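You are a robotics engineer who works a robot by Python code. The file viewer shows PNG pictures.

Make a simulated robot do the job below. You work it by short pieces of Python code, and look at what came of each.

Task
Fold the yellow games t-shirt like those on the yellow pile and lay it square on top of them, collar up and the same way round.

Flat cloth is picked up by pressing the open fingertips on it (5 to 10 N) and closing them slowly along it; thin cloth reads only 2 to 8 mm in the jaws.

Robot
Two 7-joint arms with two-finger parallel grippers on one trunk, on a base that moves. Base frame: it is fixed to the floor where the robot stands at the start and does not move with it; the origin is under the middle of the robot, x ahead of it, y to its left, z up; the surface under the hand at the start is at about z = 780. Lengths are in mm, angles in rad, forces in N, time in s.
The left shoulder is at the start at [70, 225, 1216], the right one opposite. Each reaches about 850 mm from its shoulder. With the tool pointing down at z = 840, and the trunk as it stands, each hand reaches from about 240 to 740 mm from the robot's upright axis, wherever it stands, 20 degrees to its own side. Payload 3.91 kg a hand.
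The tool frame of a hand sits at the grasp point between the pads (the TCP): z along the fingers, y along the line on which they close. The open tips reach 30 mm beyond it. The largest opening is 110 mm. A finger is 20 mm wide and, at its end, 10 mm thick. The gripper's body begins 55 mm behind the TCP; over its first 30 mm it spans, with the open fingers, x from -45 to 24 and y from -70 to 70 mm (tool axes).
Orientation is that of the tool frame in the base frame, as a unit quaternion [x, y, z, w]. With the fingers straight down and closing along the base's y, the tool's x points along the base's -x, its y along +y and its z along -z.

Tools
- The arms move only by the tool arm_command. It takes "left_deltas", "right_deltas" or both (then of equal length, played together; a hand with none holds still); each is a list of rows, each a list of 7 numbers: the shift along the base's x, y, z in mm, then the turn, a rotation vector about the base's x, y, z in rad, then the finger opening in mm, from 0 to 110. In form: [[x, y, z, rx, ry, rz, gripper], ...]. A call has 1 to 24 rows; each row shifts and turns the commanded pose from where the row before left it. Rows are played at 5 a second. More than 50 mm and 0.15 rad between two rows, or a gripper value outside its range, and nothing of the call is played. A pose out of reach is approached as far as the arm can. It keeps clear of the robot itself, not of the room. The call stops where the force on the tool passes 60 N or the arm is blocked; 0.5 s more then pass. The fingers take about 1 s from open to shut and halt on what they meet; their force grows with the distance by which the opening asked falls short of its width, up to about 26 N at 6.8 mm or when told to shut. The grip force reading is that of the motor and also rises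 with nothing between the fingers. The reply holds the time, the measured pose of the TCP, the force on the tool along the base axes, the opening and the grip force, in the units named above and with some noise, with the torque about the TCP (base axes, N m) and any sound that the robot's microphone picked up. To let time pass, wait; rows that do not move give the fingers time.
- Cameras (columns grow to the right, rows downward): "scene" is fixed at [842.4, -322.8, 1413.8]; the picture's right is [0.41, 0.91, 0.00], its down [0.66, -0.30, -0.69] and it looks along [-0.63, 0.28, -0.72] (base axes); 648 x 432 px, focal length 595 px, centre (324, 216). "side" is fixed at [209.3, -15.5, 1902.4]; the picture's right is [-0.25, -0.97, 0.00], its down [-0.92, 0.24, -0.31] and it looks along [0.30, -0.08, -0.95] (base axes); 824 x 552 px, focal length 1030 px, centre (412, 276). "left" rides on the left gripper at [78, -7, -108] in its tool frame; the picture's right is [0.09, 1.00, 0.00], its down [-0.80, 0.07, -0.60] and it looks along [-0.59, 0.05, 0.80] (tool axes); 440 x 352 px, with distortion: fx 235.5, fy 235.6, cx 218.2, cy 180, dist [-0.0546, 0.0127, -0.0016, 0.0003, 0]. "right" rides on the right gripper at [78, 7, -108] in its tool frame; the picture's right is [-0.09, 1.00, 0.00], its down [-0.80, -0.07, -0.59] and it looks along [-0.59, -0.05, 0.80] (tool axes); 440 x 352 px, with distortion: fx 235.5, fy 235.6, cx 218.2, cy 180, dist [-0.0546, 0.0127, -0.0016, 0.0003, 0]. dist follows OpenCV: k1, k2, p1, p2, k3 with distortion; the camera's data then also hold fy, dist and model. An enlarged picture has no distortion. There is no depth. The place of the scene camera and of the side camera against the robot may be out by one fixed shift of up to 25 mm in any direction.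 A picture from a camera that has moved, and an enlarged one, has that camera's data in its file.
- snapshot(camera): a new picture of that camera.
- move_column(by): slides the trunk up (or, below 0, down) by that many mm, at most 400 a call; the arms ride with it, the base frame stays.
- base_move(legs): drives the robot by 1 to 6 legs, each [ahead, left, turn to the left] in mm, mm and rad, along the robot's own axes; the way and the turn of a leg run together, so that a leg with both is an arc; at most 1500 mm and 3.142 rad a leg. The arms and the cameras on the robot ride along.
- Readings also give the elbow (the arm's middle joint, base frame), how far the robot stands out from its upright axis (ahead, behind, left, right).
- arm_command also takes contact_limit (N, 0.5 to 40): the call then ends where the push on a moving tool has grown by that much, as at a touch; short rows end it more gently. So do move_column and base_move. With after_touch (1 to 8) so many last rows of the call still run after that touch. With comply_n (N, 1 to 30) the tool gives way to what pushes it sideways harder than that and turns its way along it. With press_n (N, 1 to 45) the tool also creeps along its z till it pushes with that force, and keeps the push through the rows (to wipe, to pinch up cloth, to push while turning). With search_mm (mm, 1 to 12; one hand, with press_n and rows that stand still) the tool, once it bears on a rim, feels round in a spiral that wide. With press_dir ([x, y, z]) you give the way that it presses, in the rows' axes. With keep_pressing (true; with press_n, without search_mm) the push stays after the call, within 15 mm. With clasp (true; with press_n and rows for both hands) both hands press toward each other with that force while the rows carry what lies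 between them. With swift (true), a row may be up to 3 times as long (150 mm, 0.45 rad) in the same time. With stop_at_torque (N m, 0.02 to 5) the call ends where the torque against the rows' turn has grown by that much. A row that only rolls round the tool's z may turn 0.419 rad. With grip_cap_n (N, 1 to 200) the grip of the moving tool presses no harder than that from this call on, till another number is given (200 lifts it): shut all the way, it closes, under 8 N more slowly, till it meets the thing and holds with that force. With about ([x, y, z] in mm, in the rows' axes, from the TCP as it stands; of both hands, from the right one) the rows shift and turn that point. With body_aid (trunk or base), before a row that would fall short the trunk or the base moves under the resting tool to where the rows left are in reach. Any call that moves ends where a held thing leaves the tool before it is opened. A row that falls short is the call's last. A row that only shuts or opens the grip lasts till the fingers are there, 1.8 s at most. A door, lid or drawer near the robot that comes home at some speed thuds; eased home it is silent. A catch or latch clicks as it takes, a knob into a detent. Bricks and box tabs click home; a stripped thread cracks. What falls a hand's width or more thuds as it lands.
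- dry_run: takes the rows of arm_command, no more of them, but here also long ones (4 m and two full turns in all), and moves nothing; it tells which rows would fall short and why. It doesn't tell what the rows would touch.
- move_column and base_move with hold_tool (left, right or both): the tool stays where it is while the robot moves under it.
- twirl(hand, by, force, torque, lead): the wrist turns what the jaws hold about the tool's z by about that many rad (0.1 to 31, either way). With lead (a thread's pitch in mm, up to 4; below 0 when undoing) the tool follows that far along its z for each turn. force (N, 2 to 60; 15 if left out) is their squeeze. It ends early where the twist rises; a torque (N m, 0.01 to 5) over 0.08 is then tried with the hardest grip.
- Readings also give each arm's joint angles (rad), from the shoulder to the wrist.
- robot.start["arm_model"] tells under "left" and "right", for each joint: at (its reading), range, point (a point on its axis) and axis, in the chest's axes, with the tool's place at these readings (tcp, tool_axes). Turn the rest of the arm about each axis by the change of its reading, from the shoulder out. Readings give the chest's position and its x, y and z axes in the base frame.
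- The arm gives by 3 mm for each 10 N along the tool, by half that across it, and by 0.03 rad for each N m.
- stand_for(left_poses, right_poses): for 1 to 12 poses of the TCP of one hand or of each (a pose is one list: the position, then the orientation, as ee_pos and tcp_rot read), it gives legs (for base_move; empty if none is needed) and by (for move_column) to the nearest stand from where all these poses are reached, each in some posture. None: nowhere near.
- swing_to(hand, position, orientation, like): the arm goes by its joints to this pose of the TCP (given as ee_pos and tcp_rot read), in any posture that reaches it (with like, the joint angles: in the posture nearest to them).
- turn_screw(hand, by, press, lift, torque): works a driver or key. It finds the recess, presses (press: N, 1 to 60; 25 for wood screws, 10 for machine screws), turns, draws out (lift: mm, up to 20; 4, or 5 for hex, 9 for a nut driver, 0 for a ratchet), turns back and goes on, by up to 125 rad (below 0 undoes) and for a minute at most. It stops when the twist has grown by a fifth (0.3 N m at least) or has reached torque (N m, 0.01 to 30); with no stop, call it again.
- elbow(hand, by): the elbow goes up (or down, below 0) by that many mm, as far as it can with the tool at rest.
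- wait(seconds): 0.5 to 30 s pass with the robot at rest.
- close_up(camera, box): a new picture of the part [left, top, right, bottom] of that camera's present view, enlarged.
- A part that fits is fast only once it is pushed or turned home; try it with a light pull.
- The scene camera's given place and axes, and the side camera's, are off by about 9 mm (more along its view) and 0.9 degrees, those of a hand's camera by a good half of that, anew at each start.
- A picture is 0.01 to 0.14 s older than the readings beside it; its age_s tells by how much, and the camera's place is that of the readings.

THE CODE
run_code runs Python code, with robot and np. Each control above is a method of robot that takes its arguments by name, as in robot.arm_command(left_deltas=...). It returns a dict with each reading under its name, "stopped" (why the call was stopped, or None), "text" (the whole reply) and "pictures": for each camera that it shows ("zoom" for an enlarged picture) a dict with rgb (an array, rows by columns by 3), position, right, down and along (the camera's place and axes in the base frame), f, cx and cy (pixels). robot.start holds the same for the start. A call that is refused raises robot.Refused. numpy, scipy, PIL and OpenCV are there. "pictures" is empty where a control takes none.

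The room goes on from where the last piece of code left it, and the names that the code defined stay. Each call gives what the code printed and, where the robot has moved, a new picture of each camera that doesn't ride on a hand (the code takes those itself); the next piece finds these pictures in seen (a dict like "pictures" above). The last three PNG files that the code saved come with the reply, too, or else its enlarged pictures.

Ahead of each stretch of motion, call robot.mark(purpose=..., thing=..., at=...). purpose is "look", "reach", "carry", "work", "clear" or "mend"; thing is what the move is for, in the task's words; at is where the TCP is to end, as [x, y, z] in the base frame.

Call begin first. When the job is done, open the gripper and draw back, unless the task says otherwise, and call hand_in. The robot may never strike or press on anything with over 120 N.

Request:
begin()

```text
The code runs in /workdir/runs/start0.
time_s: 0.0
left_ee_pos: [369.9, 61.4, 1083.9]
left_tcp_rot: [0.001, 1.0, 0.001, -0.001]
left_wrist_force: [0.0, 0.0, 0.0]
left_torque: [0.0, 0.0, 0.0]
left_opening: 109.9
left_grasp_force: 0.0
left_joint angles: [2.813, 0.192, -2.402, 2.173, -0.515, 0.773, -2.834]
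left_elbow: [180.0, 269.0, 1492.0]
right_ee_pos: [426.9, -282.5, 1044.3]
right_tcp_rot: [0.0, 1.0, 0.001, -0.001]
right_wrist_force: [0.0, 0.0, 0.0]
right_torque: [0.0, 0.0, 0.0]
right_opening: 109.9
right_grasp_force: 0.1
right_joint angles: [-0.487, 2.339, 0.513, 2.063, -1.126, 0.518, 2.564]
right_elbow: [186.0, -434.0, 1398.0]
trunk travel left (down, up): [-711.0, 229.0]
robot x, y, heading: [3.4, 1.4, 0.004]
stands out: [480.0, 260.0, 340.0, 520.0]
chest position: [4.0, -1.3, 1215.5]
chest axes: [[1.0, 0.0, -0.0033], [0.0, 1.0, 0.0011], [0.0033, -0.0011, 1.0]]
at 0 s; pictures: scene, side
```

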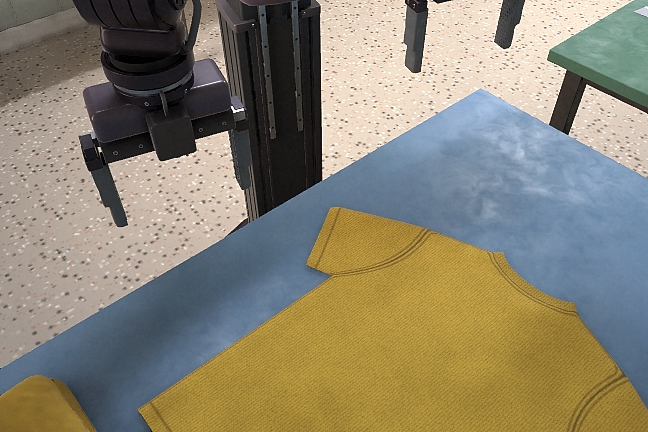

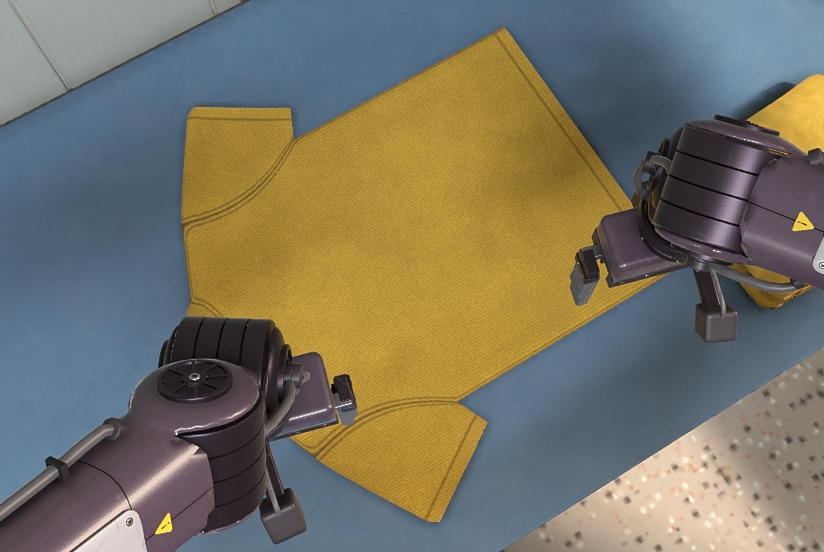

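```python
from PIL import Image
import cv2
print(robot.start.keys())
for k,v in robot.start.items():
    if k not in('pictures','text'): print(k,v)
for k,p in robot.start['pictures'].items():
    print(k,{a:b for a,b in p.items() if a!='rgb'})
P={}
for c in ['left','right']:
    r=robot.snapshot(camera=c)
    p=r['pictures'][c]; P[c]=p
    print({a:b for a,b in p.items() if a!='rgb'})
    Image.fromarray(p['rgb']).resize((880,704),Image.LANCZOS).save(c+'.png')
```

```text
dict_keys(['stopped', 'text', 'time_s', 'left_ee_pos', 'left_tcp_rot', 'left_wrist_force', 'left_torque', 'left_opening', 'left_grasp_force', 'left_joint angles', 'left_elbow', 'right_ee_pos', 'right_tcp_rot', 'right_wrist_force', 'right_torque', 'right_opening', 'right_grasp_force', 'right_joint angles', 'right_elbow', 'trunk travel left (down, up)', 'robot x, y, heading', 'stands out', 'chest position', 'chest axes', 'pictures', 'arm_model'])
stopped None
time_s 0.0
left_ee_pos [369.9, 61.4, 1083.9]
left_tcp_rot [0.001, 1.0, 0.001, -0.001]
left_wrist_force [0.0, 0.0, 0.0]
left_torque [0.0, 0.0, 0.0]
left_opening 109.9
left_grasp_force 0.0
left_joint angles [2.813, 0.192, -2.402, 2.173, -0.515, 0.773, -2.834]
left_elbow [180.0, 269.0, 1492.0]
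right_ee_pos [426.9, -282.5, 1044.3]
right_tcp_rot [0.0, 1.0, 0.001, -0.001]
right_wrist_force [0.0, 0.0, 0.0]
right_torque [0.0, 0.0, 0.0]
right_opening 109.9
right_grasp_force 0.1
right_joint angles [-0.487, 2.339, 0.513, 2.063, -1.126, 0.518, 2.564]
right_elbow [186.0, -434.0, 1398.0]
trunk travel left (down, up) [-711.0, 229.0]
robot x, y, heading [3.4, 1.4, 0.004]
stands out [480.0, 260.0, 340.0, 520.0]
chest position [4.0, -1.3, 1215.5]
chest axes [[1.0, 0.0, -0.0033], [0.0, 1.0, 0.0011], [0.0033, -0.0011, 1.0]]
arm_model {'left': {'at': [2.81434, 0.19146, -2.40157, 2.17381, -0.51417, 0.77336, -2.83389], 'range': [[-1.15192, 2.96706], [-0.40143, 2.56563], [-2.56563, 2.56563], [0.03491, 2.51327], [-1.46608, 1.46608], [-2.00713, 2.00713], [-3.00197, 3.00197]], 'point': [[66.0, 156.3, 0.2], [66.0, 226.3, 0.2], [94.2, 243.5, 83.9], [174.6, 270.5, 277.0], [311.6, 79.8, 114.2], [361.8, 63.8, 60.9], [362.1, 63.8, 5.9]], 'axis': [[0.0, -1.0, 0.0011], [-0.9479, 0.0003, 0.3184], [-0.3126, -0.1914, -0.9304], [0.5944, 0.7246, -0.3488], [-0.6776, 0.2178, -0.7024], [0.3046, 0.9525, 0.0014], [-0.0056, 0.0003, 1.0]], 'slides': [False, False, False, False, False, False, False], 'tcp': [362.9, 63.8, -129.1], 'tool_axes': [[-1.0, 0.0018, -0.0056], [0.0018, 1.0, -0.0003], [0.0056, -0.0003, -1.0]]}, 'right': {'at': [-0.48695, 2.33839, 0.51295, 2.06228, -1.12504, 0.51766, 2.56476], 'range': [[-1.15192, 2.96706], [-0.40143, 2.56563], [-2.56563, 2.56563], [0.03491, 2.51327], [-1.46608, 1.46608], [-2.00713, 2.00713], [-3.00197, 3.00197]], 'point': [[66.0, -153.7, 0.6], [66.0, -223.7, 0.6], [95.1, -288.4, 56.0], [181.6, -432.6, 183.5], [387.8, -259.7, 87.3], [419.2, -280.0, 22.3], [419.5, -280.1, -32.7]], 'axis': [[0.0, -1.0, 0.0011], [-0.8853, 0.0005, 0.465], [0.3229, -0.7189, 0.6156], [-0.143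, 0.6059, 0.7826], [0.7262, -0.473, 0.4989], [0.5451, 0.8384, 0.0015], [0.0047, -0.0012, -1.0]], 'slides': [False, False, False, False, False, False, False], 'tcp': [420.1, -280.2, -167.7], 'tool_axes': [[-1.0, -0.0004, -0.0047], [-0.0004, 1.0, -0.0012], [0.0047, -0.0012, -1.0]]}}
scene {'position': array([ 842.4, -322.8, 1413.8]), 'right': array([0.409 , 0.9125, 0.    ]), 'down': array([ 0.6593, -0.2955, -0.6914]), 'along': array([-0.6309,  0.2828, -0.7225]), 'f': 595.1, 'cx': 324.0, 'cy': 216.0, 'age_s': 0.126}
right {'position': array([ 348.7, -276.1, 1152.7]), 'right': array([0.0878, 0.9962, 0.0022]), 'down': array([ 0.802 , -0.072 ,  0.5931]), 'along': array([ 0.5909, -0.0503, -0.8052]), 'f': 235.5, 'cx': 218.2, 'cy': 180.0, 'fy': 235.6, 'dist': array([-0.0546,  0.0127, -0.0016,  0.0003,  0.    ]), 'model': 'radial', 'age_s': 0.13}
left {'position': array([ 292.7,   54.8, 1192.3]), 'right': array([-0.0861,  0.9963,  0.0032]), 'down': array([0.8015, 0.0674, 0.5942]), 'along': array([ 0.5918,  0.0537, -0.8043]), 'f': 235.5, 'cx': 218.2, 'cy': 180.0, 'fy': 235.6, 'dist': array([-0.0546,  0.0127, -0.0016,  0.0003,  0.    ]), 'model': 'radial', 'age_s': 0.125}
side {'position': array([ 209.3,  -15.5, 1902.4]), 'right': array([-0.2542, -0.9672,  0.    ]), 'down': array([-0.9202,  0.2418, -0.3079]), 'along': array([ 0.2978, -0.0783, -0.9514]), 'f': 1030.0, 'cx': 412.0, 'cy': 276.0, 'age_s': 0.11}
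{'position': array([ 292.7,   54.8, 1192.3]), 'right': array([-0.0861,  0.9963,  0.0032]), 'down': array([0.8015, 0.0674, 0.5942]), 'along': array([ 0.5918,  0.0537, -0.8043]), 'f': 235.5, 'cx': 218.2, 'cy': 180.0, 'fy': 235.6, 'dist': array([-0.0546,  0.0127, -0.0016,  0.0003,  0.    ]), 'model': 'radial', 'age_s': 0.125}
{'position': array([ 348.7, -276.1, 1152.7]), 'right': array([0.0878, 0.9962, 0.0022]), 'down': array([ 0.802 , -0.072 ,  0.5931]), 'along': array([ 0.5909, -0.0503, -0.8052]), 'f': 235.5, 'cx': 218.2, 'cy': 180.0, 'fy': 235.6, 'dist': array([-0.0546,  0.0127, -0.0016,  0.0003,  0.    ]), 'model': 'radial', 'age_s': 0.13}
at 0 s; pictures: left.png, right.png
```

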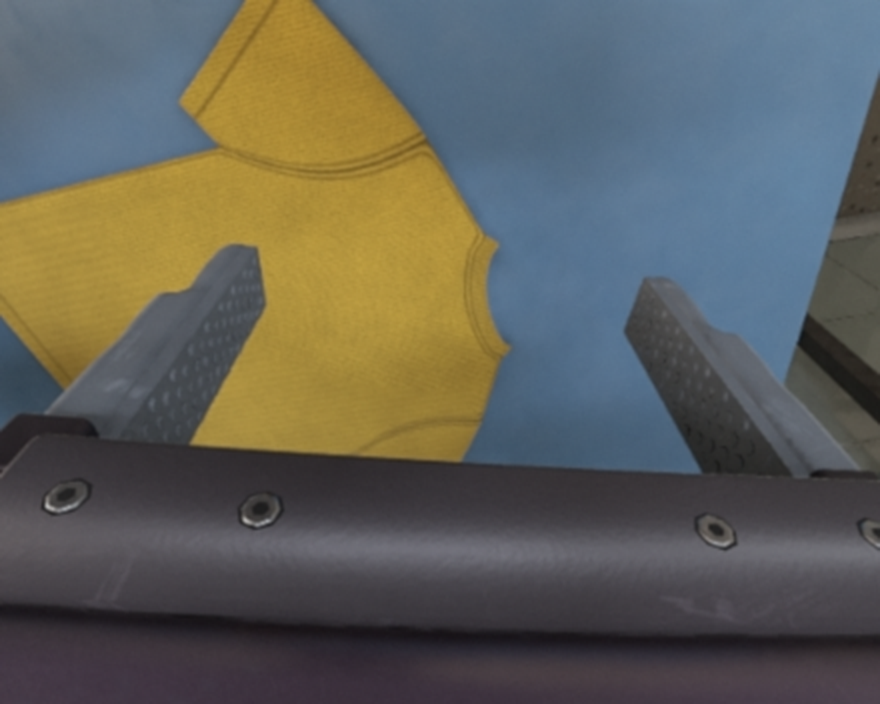

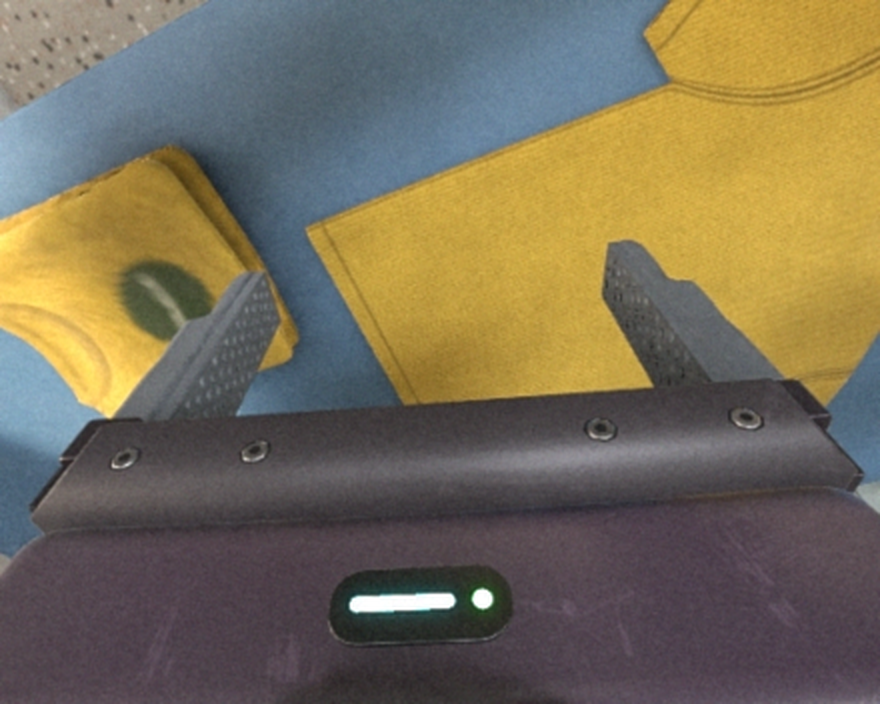

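```python
def proj(p,X):
    X=np.asarray(X,float); d=X-np.array(p['position'])
    x=d@np.array(p['right']); y=d@np.array(p['down']); z=d@np.array(p['along'])
    z=np.where(z<1,np.nan,z)
    x=x/z;y=y/z
    if p.get('dist') is not None:
        k1,k2,p1,p2,k3=p['dist']; r2=x*x+y*y
        f=1+k1*r2+k2*r2*r2+k3*r2**3
        x,y=x*f+2*p1*x*y+p2*(r2+2*x*x), y*f+p1*(r2+2*y*y)+2*p2*x*y
    return np.stack([p['f']*x+p['cx'],p.get('fy',p['f'])*y+p['cy']],-1)
def ray(p,u,v):
    x=(u-p['cx'])/p['f'];y=(v-p['cy'])/p.get('fy',p['f'])
    if p.get('dist') is not None:
        K=np.array([[p['f'],0,p['cx']],[0,p['fy'],p['cy']],[0,0,1]])
        x,y=cv2.undistortPoints(np.array([[[u,v]]],float),K,np.array(p['dist']))[0,0]
    return np.array(p['along'])+x*np.array(p['right'])+y*np.array(p['down'])
def bp(p,u,v,z=780):
    d=ray(p,u,v);o=np.array(p['position']);return o+d*(z-o[2])/d[2]
def ortho(p,z=780,xr=(100,1000),yr=(-800,500),s=0.8,grid=100,name=None):
    xs=xr[1]-np.arange(int((xr[1]-xr[0])*s))/s; ys=yr[1]-np.arange(int((yr[1]-yr[0])*s))/s
    X,Y=np.meshgrid(xs,ys,indexing='ij')
    uv=np.nan_to_num(proj(p,np.stack([X,Y,np.full_like(X,z)],-1)),nan=-10).astype(np.float32)
    im=cv2.remap(p['rgb'],uv[...,0],uv[...,1],cv2.INTER_CUBIC)
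    im=np.ascontiguousarray(im)
    if grid:
        ov=im.copy()
        for x in range(int(np.ceil(xr[0]/grid)*grid),int(xr[1])+1,grid):
            r=int(round((xr[1]-x)*s)); cv2.line(ov,(0,r),(im.shape[1],r),(255,255,255),1); cv2.putText(im,str(x),(2,r-2),0,0.4,(255,60,60),1);cv2.putText(ov,str(x),(2,r-2),0,0.4,(255,60,60),1)
        for y in range(int(np.ceil(yr[0]/grid)*grid),int(yr[1])+1,grid):
            c=int(round((yr[1]-y)*s)); cv2.line(ov,(c,0),(c,im.shape[0]),(255,255,255),1); cv2.putText(im,str(y),(c+2,12),0,0.4,(255,60,60),1);cv2.putText(ov,str(y),(c+2,12),0,0.4,(255,60,60),1)
        im=cv2.addWeighted(im,0.7,ov,0.3,0)
    if name: Image.fromarray(im).save(name)
    return im
S0=robot.start['pictures']
ortho(S0['side'],name='o_side.png')
ortho(P['right'],name='o_right.png')
z=robot.close_up(camera='right',box=[0,50,170,220])
pz=z['pictures']['zoom'];print(pz['rgb'].shape)
Image.fromarray(pz['rgb']).save('z.png')
```

```text
(351, 440, 3)
at 0 s; pictures: o_side.png, o_right.png, z.png
```

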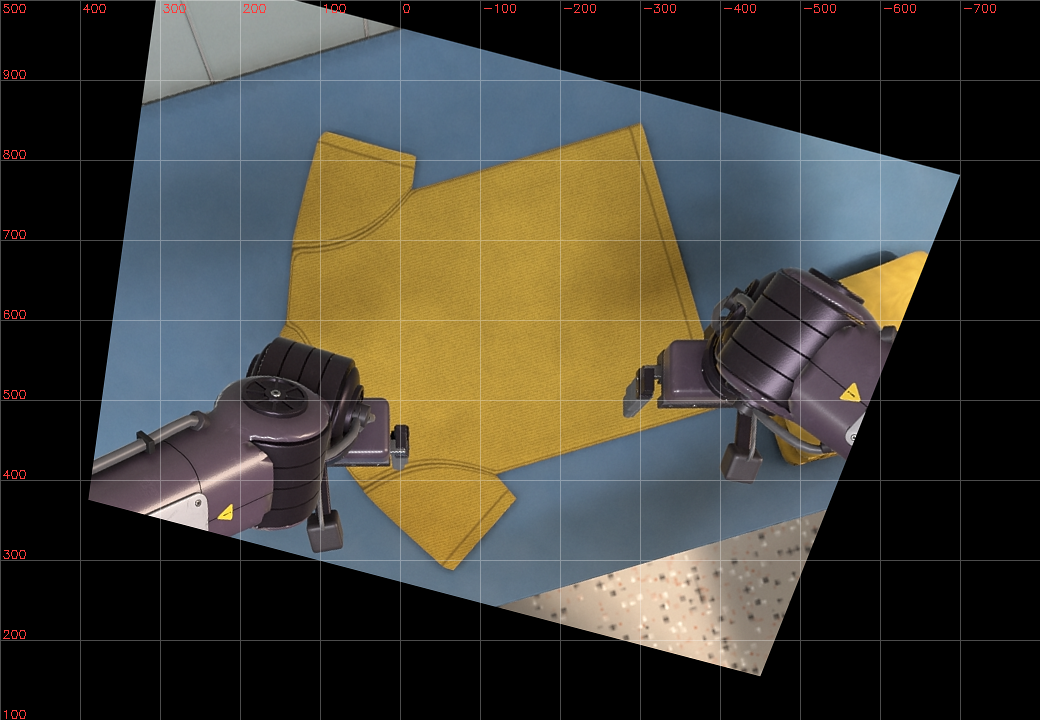

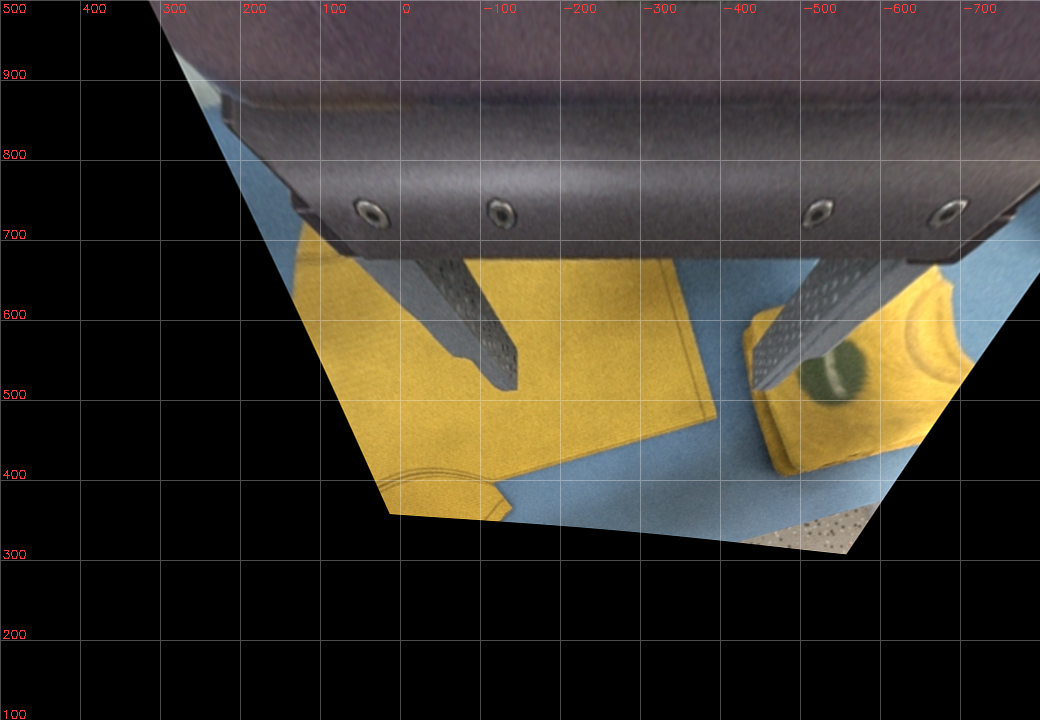

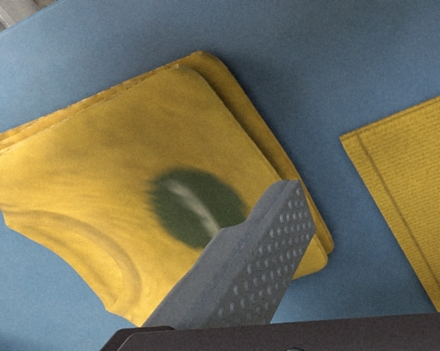

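```python
def zoom(cam,box,name=None,scale=None):
    z=robot.close_up(camera=cam,box=box)['pictures']['zoom']
    if name:
        im=Image.fromarray(z['rgb'])
        if scale: im=im.resize((int(im.width*scale),int(im.height*scale)),Image.LANCZOS)
        im.save(name)
    return z
z1=zoom('scene',[0,340,160,432],'z1.png',1.5)
z2=zoom('side',[700,220,824,330],'z2.png')
z3=zoom('side',[700,50,824,170],'z3.png')
```

```text
at 0 s; pictures: z1.png, z2.png, z3.png
```

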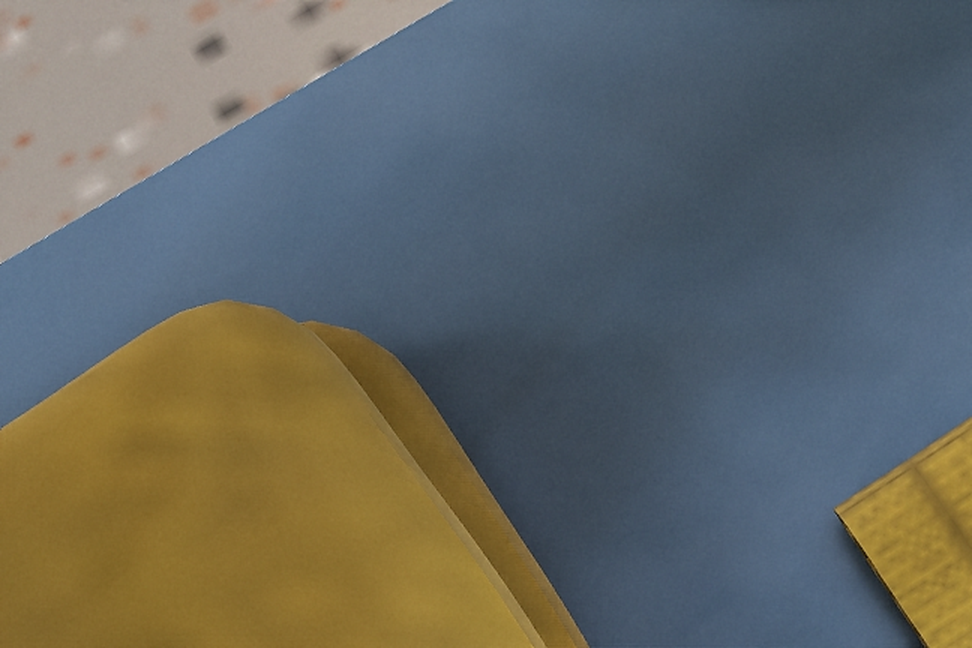

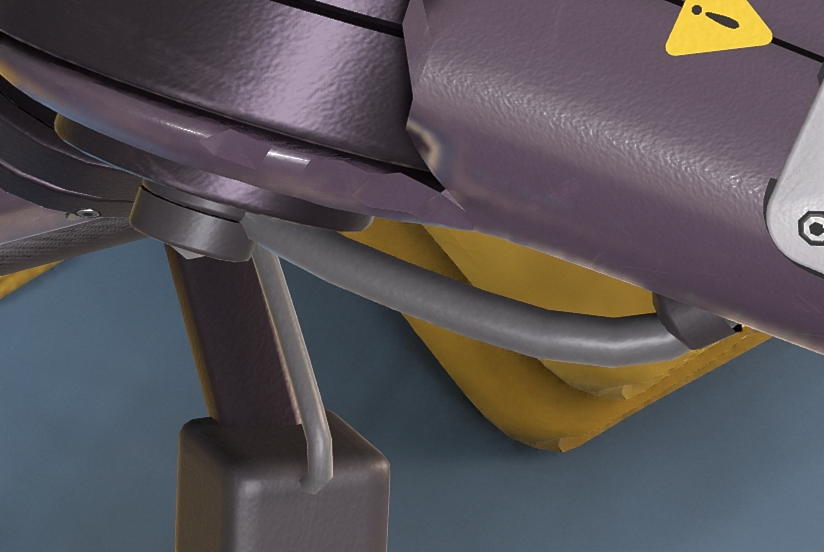

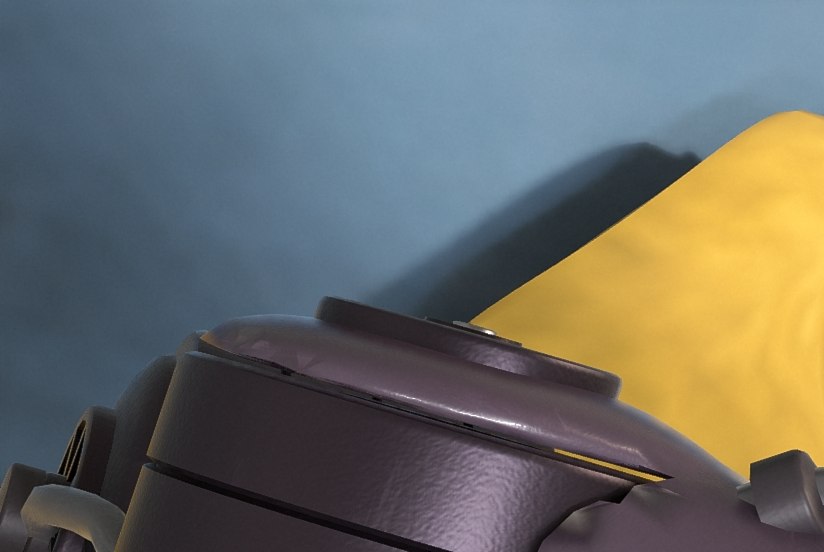

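```python
z4=zoom('right',[0,60,110,140],'z4.png',2)
z5=zoom('right',[70,70,170,200],'z5.png',2)
z6=zoom('right',[0,120,110,215],'z6.png',2)
```

```text
at 0 s; pictures: z4.png, z5.png, z6.png
```

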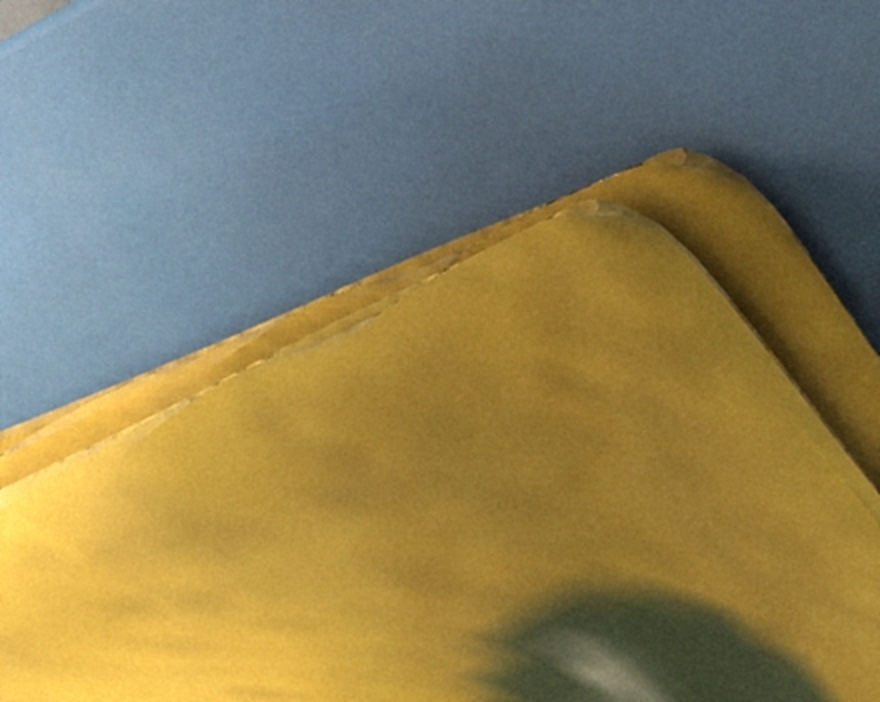

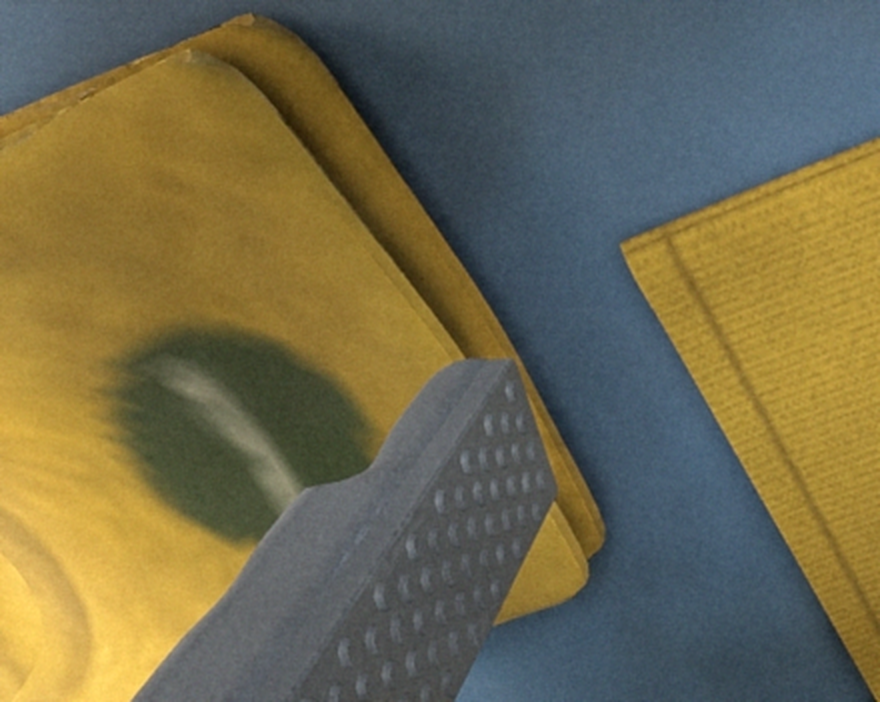

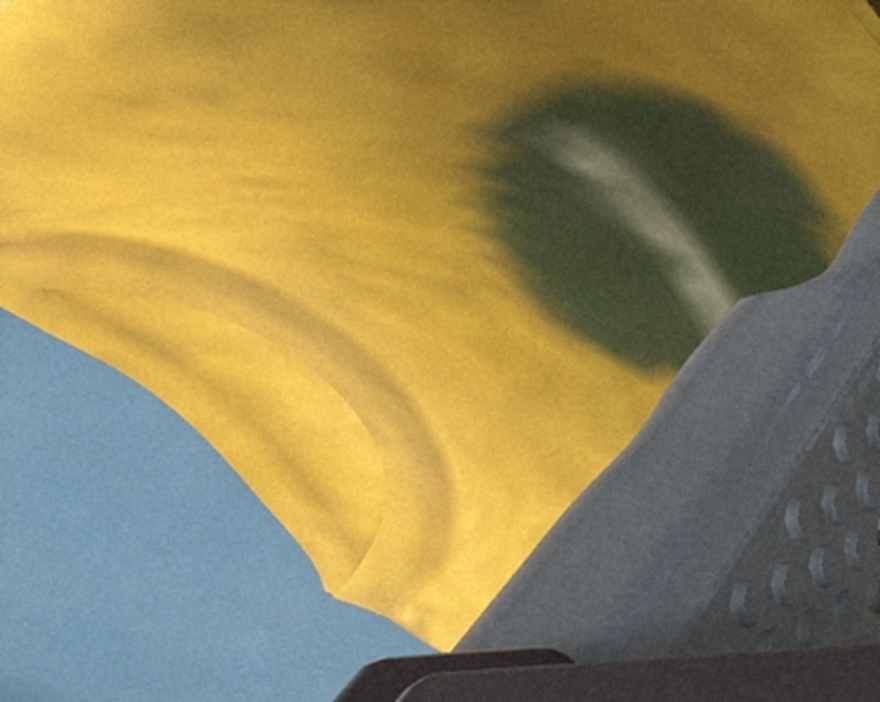

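```python
def ymask(rgb):
    hsv=cv2.cvtColor(rgb,cv2.COLOR_RGB2HSV)
    m=((hsv[...,0]>14)&(hsv[...,0]<32)&(hsv[...,1]>130)&(hsv[...,2]>50)).astype(np.uint8)
    return m
def outline(p,z=782,eps=2.0,minA=1500):
    m=ymask(p['rgb'])
    cs,_=cv2.findContours(m,cv2.RETR_EXTERNAL,cv2.CHAIN_APPROX_NONE)
    out=[]
    for c in cs:
        if cv2.contourArea(c)<minA: continue
        a=cv2.approxPolyDP(c,eps,True)[:,0]
        out.append([(int(u),int(v),*np.round(bp(p,u,v,z)[:2]).astype(int).tolist()) for u,v in a])
    return out
for n,p in [('side',S0['side']),('scene',S0['scene']),('left',P['left']),('right',P['right'])]:
    print(n)
    for o in outline(p): print('  ',o)
a=ortho(S0['scene'],name='o_scene.png');b=ortho(P['left'],name='o_left.png')
```

```text
side
   [(823, 76, 681, -658), (812, 76, 684, -645), (749, 117, 651, -551), (748, 121, 647, -548), (779, 130, 626, -580), (781, 136, 618, -579), (808, 153, 589, -602), (816, 148, 593, -614), (823, 150, 588, -621)]
   [(503, 28, 844, -299), (297, 139, 761, -19), (291, 138, 764, -12), (288, 109, 803, -17), (194, 108, 833, 93), (188, 118, 822, 102), (182, 204, 714, 130), (191, 286, 612, 139), (188, 314, 581, 149), (206, 315, 574, 129), (205, 317, 572, 131), (220, 315, 570, 114), (227, 318, 565, 107), (269, 318, 553, 61), (270, 330, 539, 63), (277, 326, 541, 54), (281, 343, 521, 54), (287, 343, 519, 48), (291, 355, 505, 46), (311, 352, 502, 24), (310, 350, 505, 25), (320, 353, 499, 15), (331, 388, 457, 12), (334, 377, 468, 6), (347, 374, 468, -9), (353, 395, 443, -10), (356, 396, 441, -13), (358, 415, 420, -10), (355, 422, 414, -5), (343, 426, 413, 9), (337, 420, 421, 14), (335, 424, 417, 17), (291, 435, 417, 66), (293, 439, 413, 65), (330, 467, 373, 33), (428, 520, 292, -55), (438, 520, 290, -65), (485, 424, 375, -142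), (458, 404, 404, -119), (458, 401, 407, -120), (467, 393, 413, -132), (663, 275, 488, -386), (650, 276, 491, -371), (611, 288, 488, -323), (606, 280, 499, -321), (606, 265, 516, -326), (597, 259, 526, -319), (601, 275, 506, -317), (599, 283, 498, -312), (585, 305, 477, -289), (578, 307, 477, -280), (573, 303, 482, -276), (568, 288, 501, -276), (568, 276, 515, -280), (576, 262, 528, -294), (577, 251, 541, -299), (585, 245, 546, -310), (594, 244, 544, -321), (592, 236, 554, -322), (604, 214, 577, -344), (632, 205, 579, -379), (633, 207, 576, -379), (634, 204, 580, -381), (625, 197, 591, -374)]
scene
   [(0, 397, 400, -529), (0, 431, 443, -531), (94, 431, 485, -438), (69, 391, 425, -456), (58, 381, 406, -466), (40, 376, 391, -484), (31, 377, 388, -494)]
   [(139, 409, 479, -387), (152, 431, 510, -380), (647, 431, 731, 113), (647, 410, 713, 132), (620, 370, 662, 140), (575, 314, 578, 145), (571, 303, 563, 152), (553, 299, 548, 134), (528, 285, 516, 119), (508, 267, 480, 113), (500, 253, 455, 118), (484, 252, 445, 99), (415, 226, 363, 36), (340, 208, 285, -47), (330, 210, 283, -62), (307, 263, 362, -133), (333, 276, 397, -110)]
left
   [(0, 103, 456, -325), (0, 156, 572, -377), (32, 192, 666, -346), (78, 145, 532, -202), (92, 143, 526, -173), (110, 122, 479, -129), (121, 120, 473, -108), (130, 124, 480, -92), (134, 153, 542, -92), (98, 221, 749, -210), (228, 229, 748, 121), (238, 211, 683, 138), (248, 179, 587, 146), (252, 175, 575, 153), (241, 150, 517, 121), (241, 136, 487, 117), (246, 121, 456, 121), (239, 116, 448, 107), (203, 57, 357, 38), (154, 0, 288, -35), (123, 0, 291, -79), (91, 51, 361, -139), (110, 71, 389, -114), (108, 75, 395, -118)]
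right
   [(87, 74, 408, -477), (77, 76, 409, -494), (0, 111, 447, -649), (0, 117, 457, -655), (3, 118, 459, -651), (0, 120, 462, -659), (0, 161, 539, -712), (18, 172, 567, -691), (41, 199, 638, -682), (54, 206, 659, -663), (82, 172, 578, -561), (72, 166, 563, -574), (61, 152, 532, -581), (59, 138, 504, -571), (69, 130, 492, -546), (86, 131, 496, -517), (99, 139, 513, -500), (107, 150, 536, -493), (119, 135, 509, -462), (131, 133, 508, -440), (101, 86, 427, -463)]
   [(439, 0, 358, 11), (335, 0, 349, -125), (323, 16, 366, -138), (336, 38, 393, -116), (333, 43, 399, -119), (154, 114, 478, -392), (201, 199, 666, -339), (226, 201, 677, -288), (252, 199, 676, -233), (248, 197, 670, -242), (279, 197, 676, -177), (287, 194, 669, -161), (323, 194, 676, -86), (325, 190, 666, -84), (299, 147, 561, -149), (302, 123, 515, -149), (305, 119, 509, -145), (315, 118, 508, -129), (321, 121, 514, -118), (334, 137, 546, -90), (347, 139, 552, -66), (395, 189, 677, 64), (401, 189, 679, 77), (412, 200, 713, 114), (439, 164, 622, 131)]
at 0 s; pictures: o_scene.png, o_left.png
```

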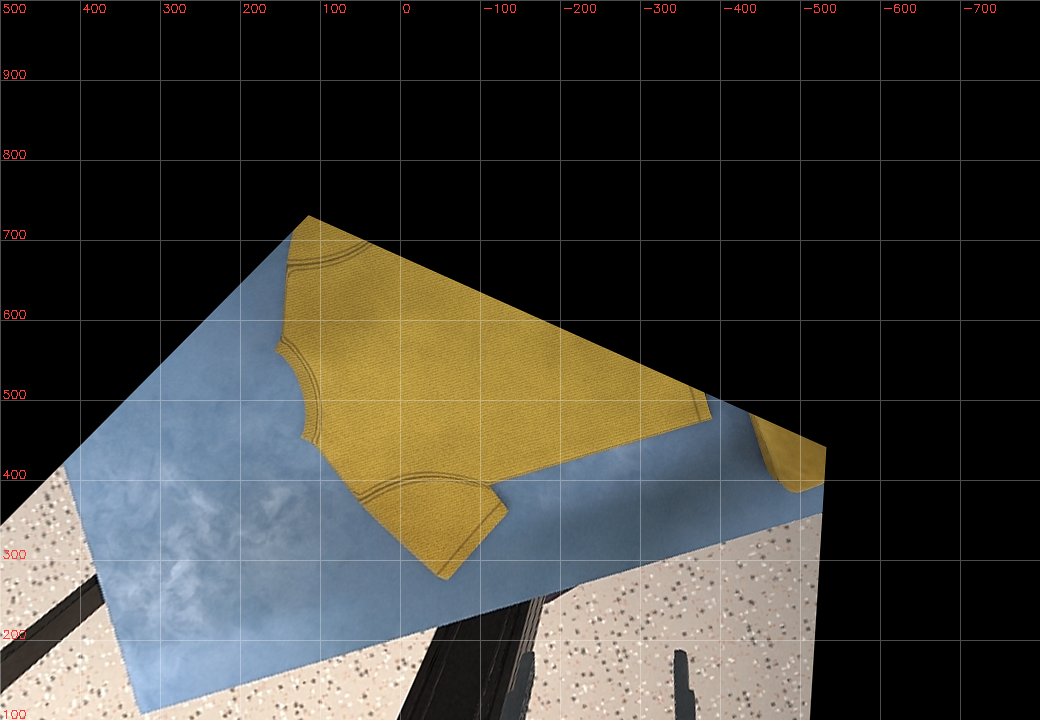

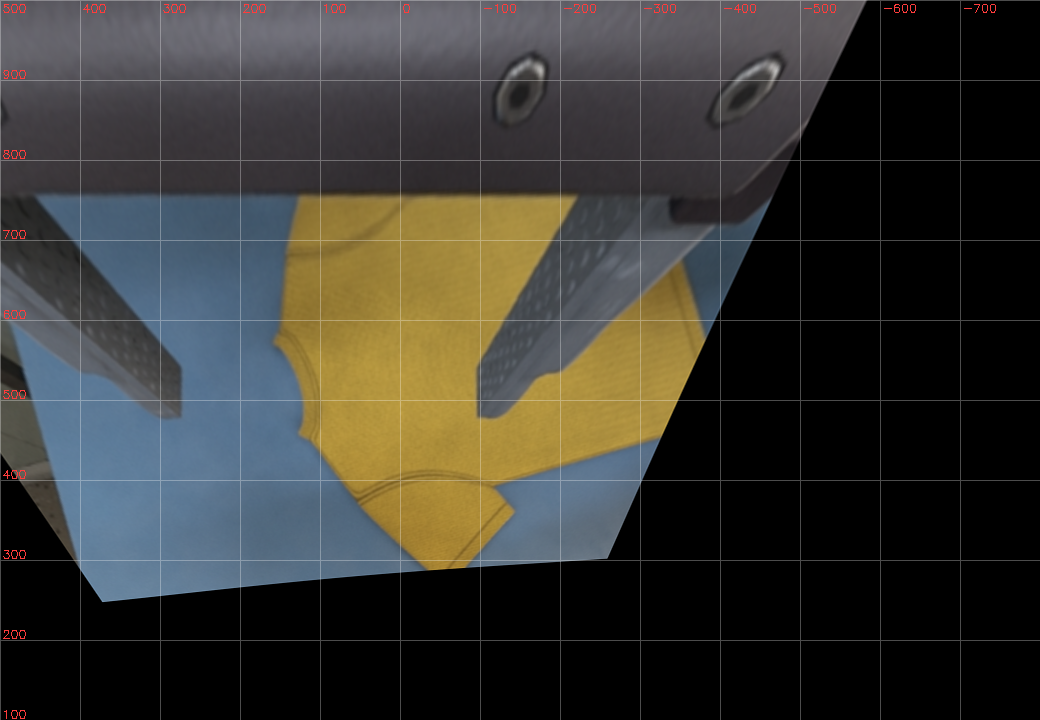

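```python
z1=zoom('scene',[470,235,600,325],'z1.png',1.5)
z2=zoom('scene',[290,195,440,295],'z2.png',1.5)
z3=zoom('scene',[150,0,400,260],'z3.png',1.5)
from scipy.spatial.transform import Rotation as R
TH=0.283
V=np.array([np.cos(TH),np.sin(TH),0]);U=np.array([-np.sin(TH),np.cos(TH),0]);Z=np.array([0,0,1.])
def W(v,u,z): return V*v+U*u+Z*z
def T(X): X=np.asarray(X,float);return np.array([X@V,X@U,X[2]])
R0=R.from_quat([0,1,0,0])
def ori(yaw,tu=0,tv=0):
    # yaw about z in the table frame, then tilt about U (tu) and V (tv)
    return R.from_rotvec(V*tv)*R.from_rotvec(U*tu)*R.from_rotvec(Z*(TH+yaw))*R0
for yaw in (0,np.pi/2,-np.pi/2):
    lp=[list(W(785,-165,810))+list(ori(yaw).as_quat()),list(W(280,-165,810))+list(ori(yaw).as_quat())]
    rp=[list(W(700,-490,810))+list(ori(-yaw).as_quat()),list(W(365,-490,810))+list(ori(-yaw).as_quat())]
    r=robot.stand_for(left_poses=lp,right_poses=rp); print(yaw,r['text'])
```

```text
0 legs: [[300.0, -225.0, 0.0], [0.0, 0.0, 0.262]]
by: 100.0
1.5707963267948966 legs: [[300.0, -225.0, 0.0], [0.0, 0.0, 0.262]]
by: 100.0
-1.5707963267948966 legs: [[300.0, -225.0, 0.0], [0.0, 0.0, 0.262]]
by: 100.0
at 0 s; pictures: scene, side, z1.png, z2.png, z3.png
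```

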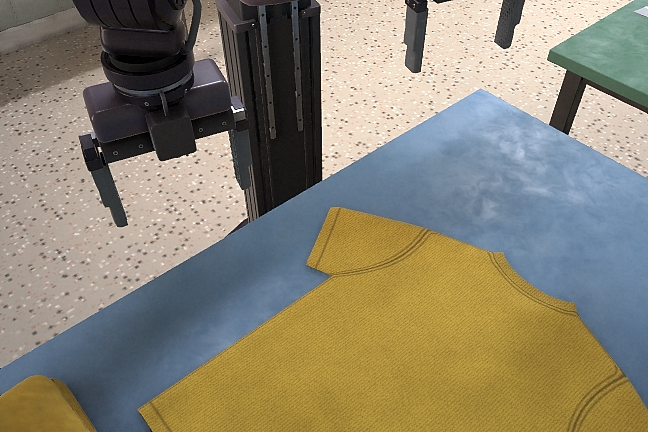

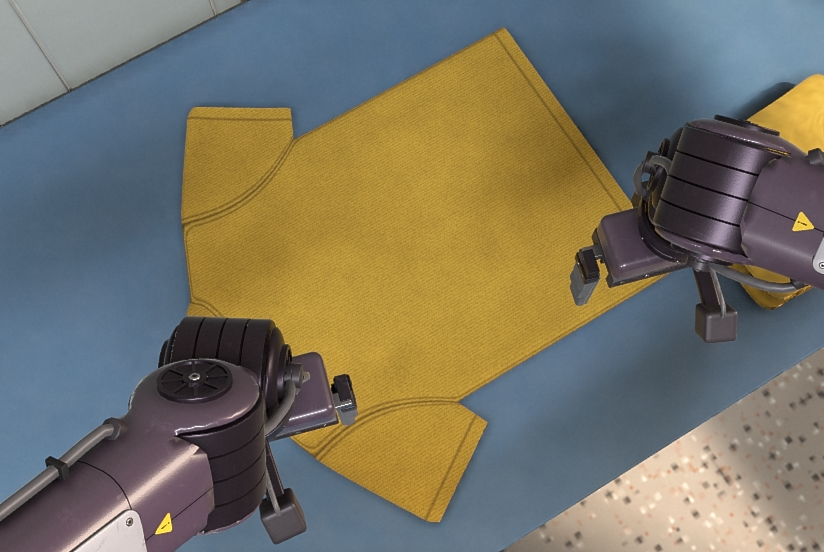

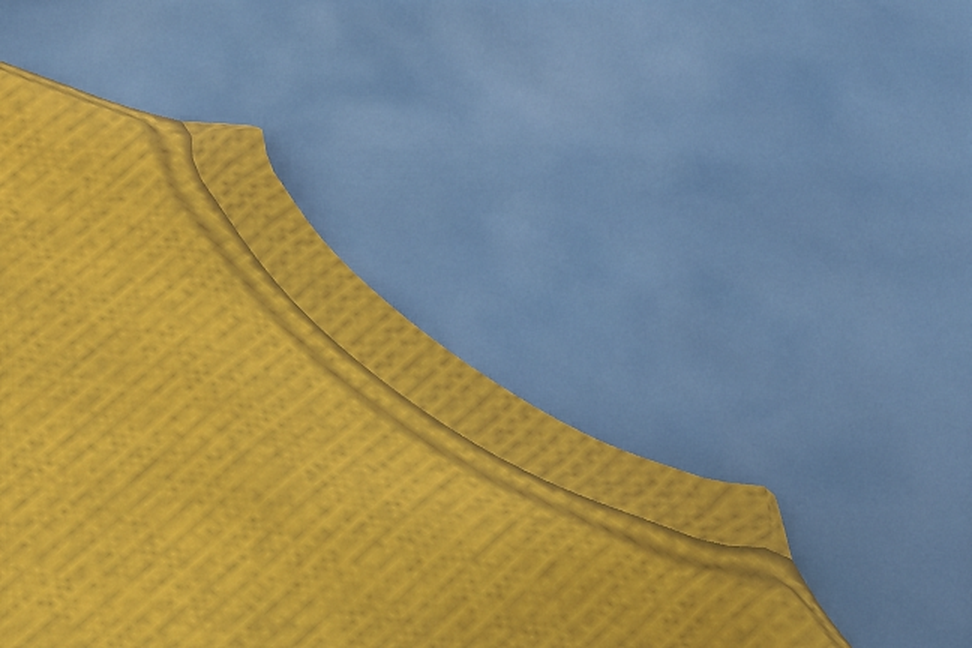

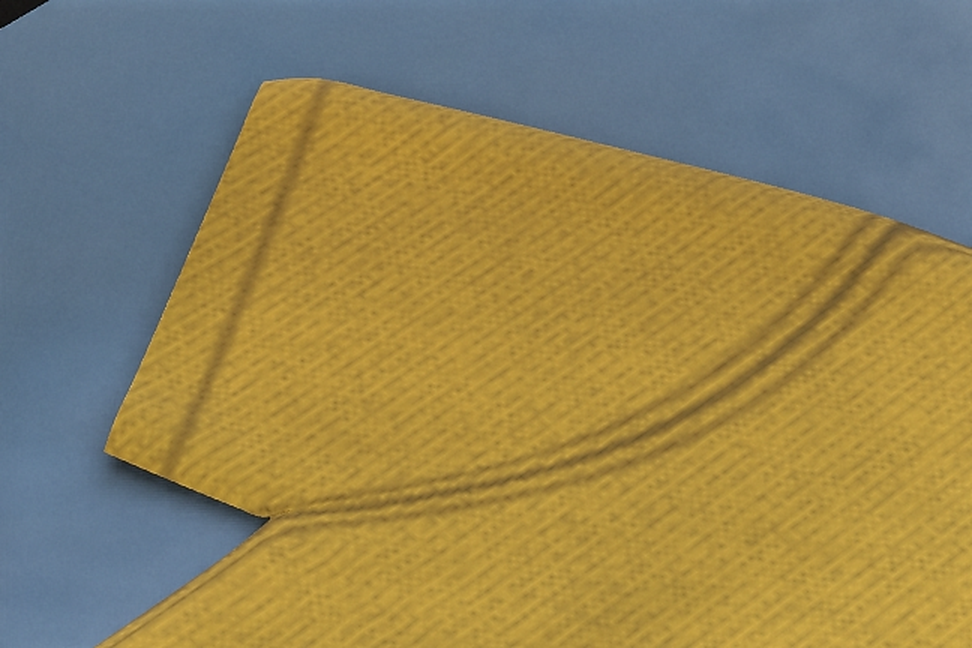

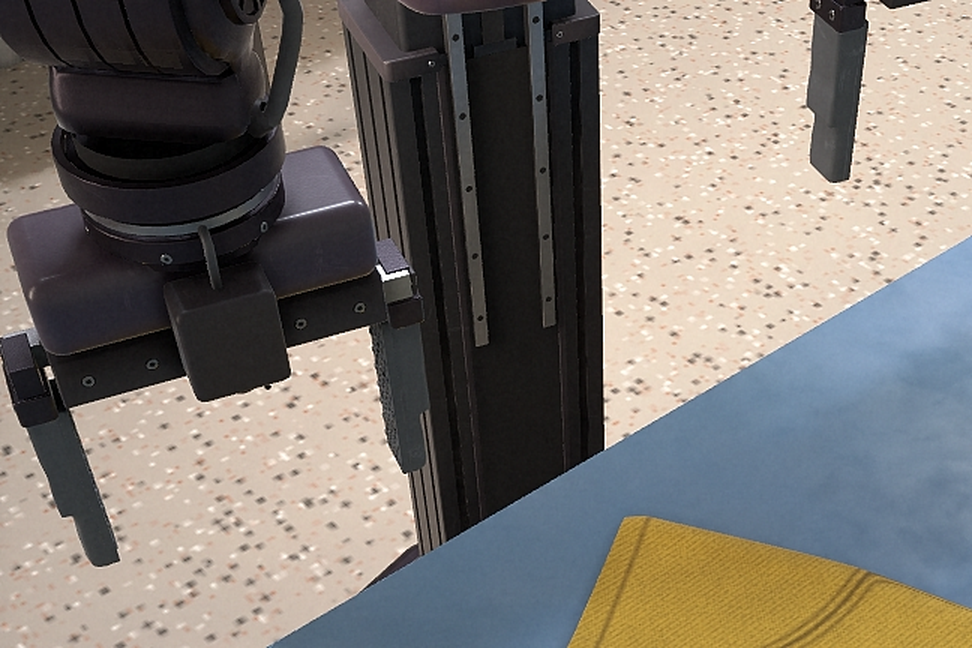

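```python
def hitplane(p,u,v,n,d):
    r=ray(p,u,v);o=np.array(p['position']);n=np.array(n,float);return o+r*(d-o@n)/(r@n)
for uv in [(514,335),(495,12)]:
    X=hitplane(z3,uv[0]/1.5,uv[1]/1.5,[0,1,0],1.4);print('col mid',X)
for uv in [(481,345),(548,325),(604,440),(597,20),(385,80),(447,540)]:
    print(uv,hitplane(z3,uv[0]/1.5,uv[1]/1.5,[1,0,0],X[0]))
# table edge
for uv in [(0,368),(240,227),(480,89),(647,178)]: print('edge scene',T(bp(S0['scene'],*uv)))
for uv in [(502,551),(823,346),(0,125),(245,1)]: print('edge side',T(bp(S0['side'],*uv)))
def tri(obs):
    A=np.zeros((3,3));b=np.zeros(3)
    for p,u,v in obs:
        d=ray(p,u,v);d/=np.linalg.norm(d);M=np.eye(3)-np.outer(d,d);A+=M;b+=M@np.array(p['position'])
    X=np.linalg.solve(A,b)
    return X,[np.round(proj(p,X)-[u,v],1) for p,u,v in obs]
print('sleeve low corner',tri([(S0['scene'],306.5,263),(P['left'],90,51),(P['right'],322,17.5)]))
print('hem corner',tri([(S0['scene'],138,409),(P['right'],153,114.5)]))
print('collar near',tri([(S0['scene'],502,251.5),(P['left'],249,121.5)]))
print('collar far',tri([(S0['scene'],574,303),(P['left'],254.5,174)]))
# pile top corner near
print('pile corner',tri([(S0['scene'],38,375.5),(z4,590/2,202/2)]))
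for zz in (790,800,810,820):
    print(zz,'topnear',T(bp(z4,590/2,202/2,zz)).round(),T(bp(S0['scene'],38,375.5,zz)).round(),'topfar',T(bp(z5,588/2,590/2,zz)).round(),'collar far',T(bp(z6,330/2,595/2,zz)).round(),'far shoulder',T(bp(S0['side'],819,74,zz)).round())
print(robot.stand_for.__doc__)
```

```text
col mid [-70.32014939   1.4        647.08344729]
col mid [-70.88684044   1.4        927.48546094]
(481, 345) [-70.88684044 -27.48719261 645.6947834 ]
(548, 325) [-70.88684044  31.94282717 647.24681678]
(604, 440) [-70.88684044  82.48274583 499.28950711]
(597, 20) [-70.88684044  77.90321374 905.7196169 ]
(385, 80) [-70.88684044 -81.41279162 895.2389389 ]
(447, 540) [-70.88684044 -74.56193031 434.61040378]
edge scene [ 197.97919691 -606.26479467  780.        ]
edge scene [ 194.61455704 -259.42744805  780.        ]
edge scene [195.58998146 278.61980003 780.        ]
edge scene [522.04824987 287.46286012 780.        ]
edge side [ 198.03414332 -184.84646189  780.        ]
edge side [ 200.64112184 -612.82906568  780.        ]
edge side [926.60909833  66.68051506 780.        ]
edge side [ 926.67558338 -266.85122016  780.        ]
sleeve low corner (array([ 364.05652055, -137.83766614,  784.73004371]), [array([-2.3,  0.8]), array([1.3, 2.6]), array([ 2., -3.])])
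hem corner (array([ 478.8833784 , -390.57214142,  783.70886485]), [array([-2.3,  0.2]), array([1.6, 0. ])])
collar near (array([455.20835491, 124.6593577 , 782.59538138]), [array([ 1.9, -0.3]), array([-1.1, -0.8])])
collar far (array([566.93504168, 154.10496681, 787.30423463]), [array([ 2.1, -0.5]), array([-1. , -0.8])])
pile corner (array([ 408.507093  , -481.27709461,  810.83569023]), [array([-2.4, -0.4]), array([8.1, 1. ])])
790 topnear [ 256. -592.  790.] [ 244. -575.  790.] topfar [ 455. -586.  790.] collar far [ 422. -830.  790.] far shoulder [ 473. -814.  790.]
800 topnear [ 256. -586.  800.] [ 252. -575.  800.] topfar [ 450. -580.  800.] collar far [ 417. -817.  800.] far shoulder [ 470. -807.  800.]
810 topnear [ 256. -579.  810.] [ 260. -574.  810.] topfar [ 445. -574.  810.] collar far [ 413. -804.  810.] far shoulder [ 468. -801.  810.]
820 topnear [ 256. -573.  820.] [ 267. -574.  820.] topfar [ 439. -568.  820.] collar far [ 408. -791.  820.] far shoulder [ 465. -794.  820.]
None
at 0 s; pictures: none, as the robot has not moved
```

```python
def orthoT(p,z=782,vr=(200,900),ur=(-900,100),s=1.0,grid=50,name=None,off=(0,0)):
    vs=vr[1]-np.arange(int((vr[1]-vr[0])*s))/s; us=ur[1]-np.arange(int((ur[1]-ur[0])*s))/s
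    A,B=np.meshgrid(vs+off[0],us+off[1],indexing='ij')
    X=A[...,None]*V+B[...,None]*U+Z*z
    uv=np.nan_to_num(proj(p,X),nan=-10).astype(np.float32)
    im=np.ascontiguousarray(cv2.remap(p['rgb'],uv[...,0],uv[...,1],cv2.INTER_CUBIC))
    if grid:
        ov=im.copy()
        for x in range(int(np.ceil(vr[0]/grid)*grid),int(vr[1])+1,grid):
            r=int(round((vr[1]-x)*s)); cv2.line(ov,(0,r),(im.shape[1],r),(255,255,255),1)
            for I in(im,ov): cv2.putText(I,str(x),(2,r-2),0,0.4,(255,40,40),1)
        for y in range(int(np.ceil(ur[0]/grid)*grid),int(ur[1])+1,grid):
            c=int(round((ur[1]-y)*s)); cv2.line(ov,(c,0),(c,im.shape[0]),(255,255,255),1)
            for I in(im,ov): cv2.putText(I,str(y),(c+2,12),0,0.4,(255,40,40),1)
        im=cv2.addWeighted(im,0.75,ov,0.25,0)
    if name: Image.fromarray(im).save(name)
    return im
zr=zoom('right',[0,50,190,220])
zs=zoom('side',[560,50,824,330])
a=orthoT(zr,812,(200,520),(-860,-520),2)
b=orthoT(zs,812,(200,520),(-860,-520),2,off=(7,-7))
Image.fromarray(np.hstack([a,b])).save('a.png')
orthoT(S0['side'],783,(200,900),(-650,50),1.3,name='b.png',off=(8,-7))
```

```text
at 0 s; pictures: a.png, b.png
```

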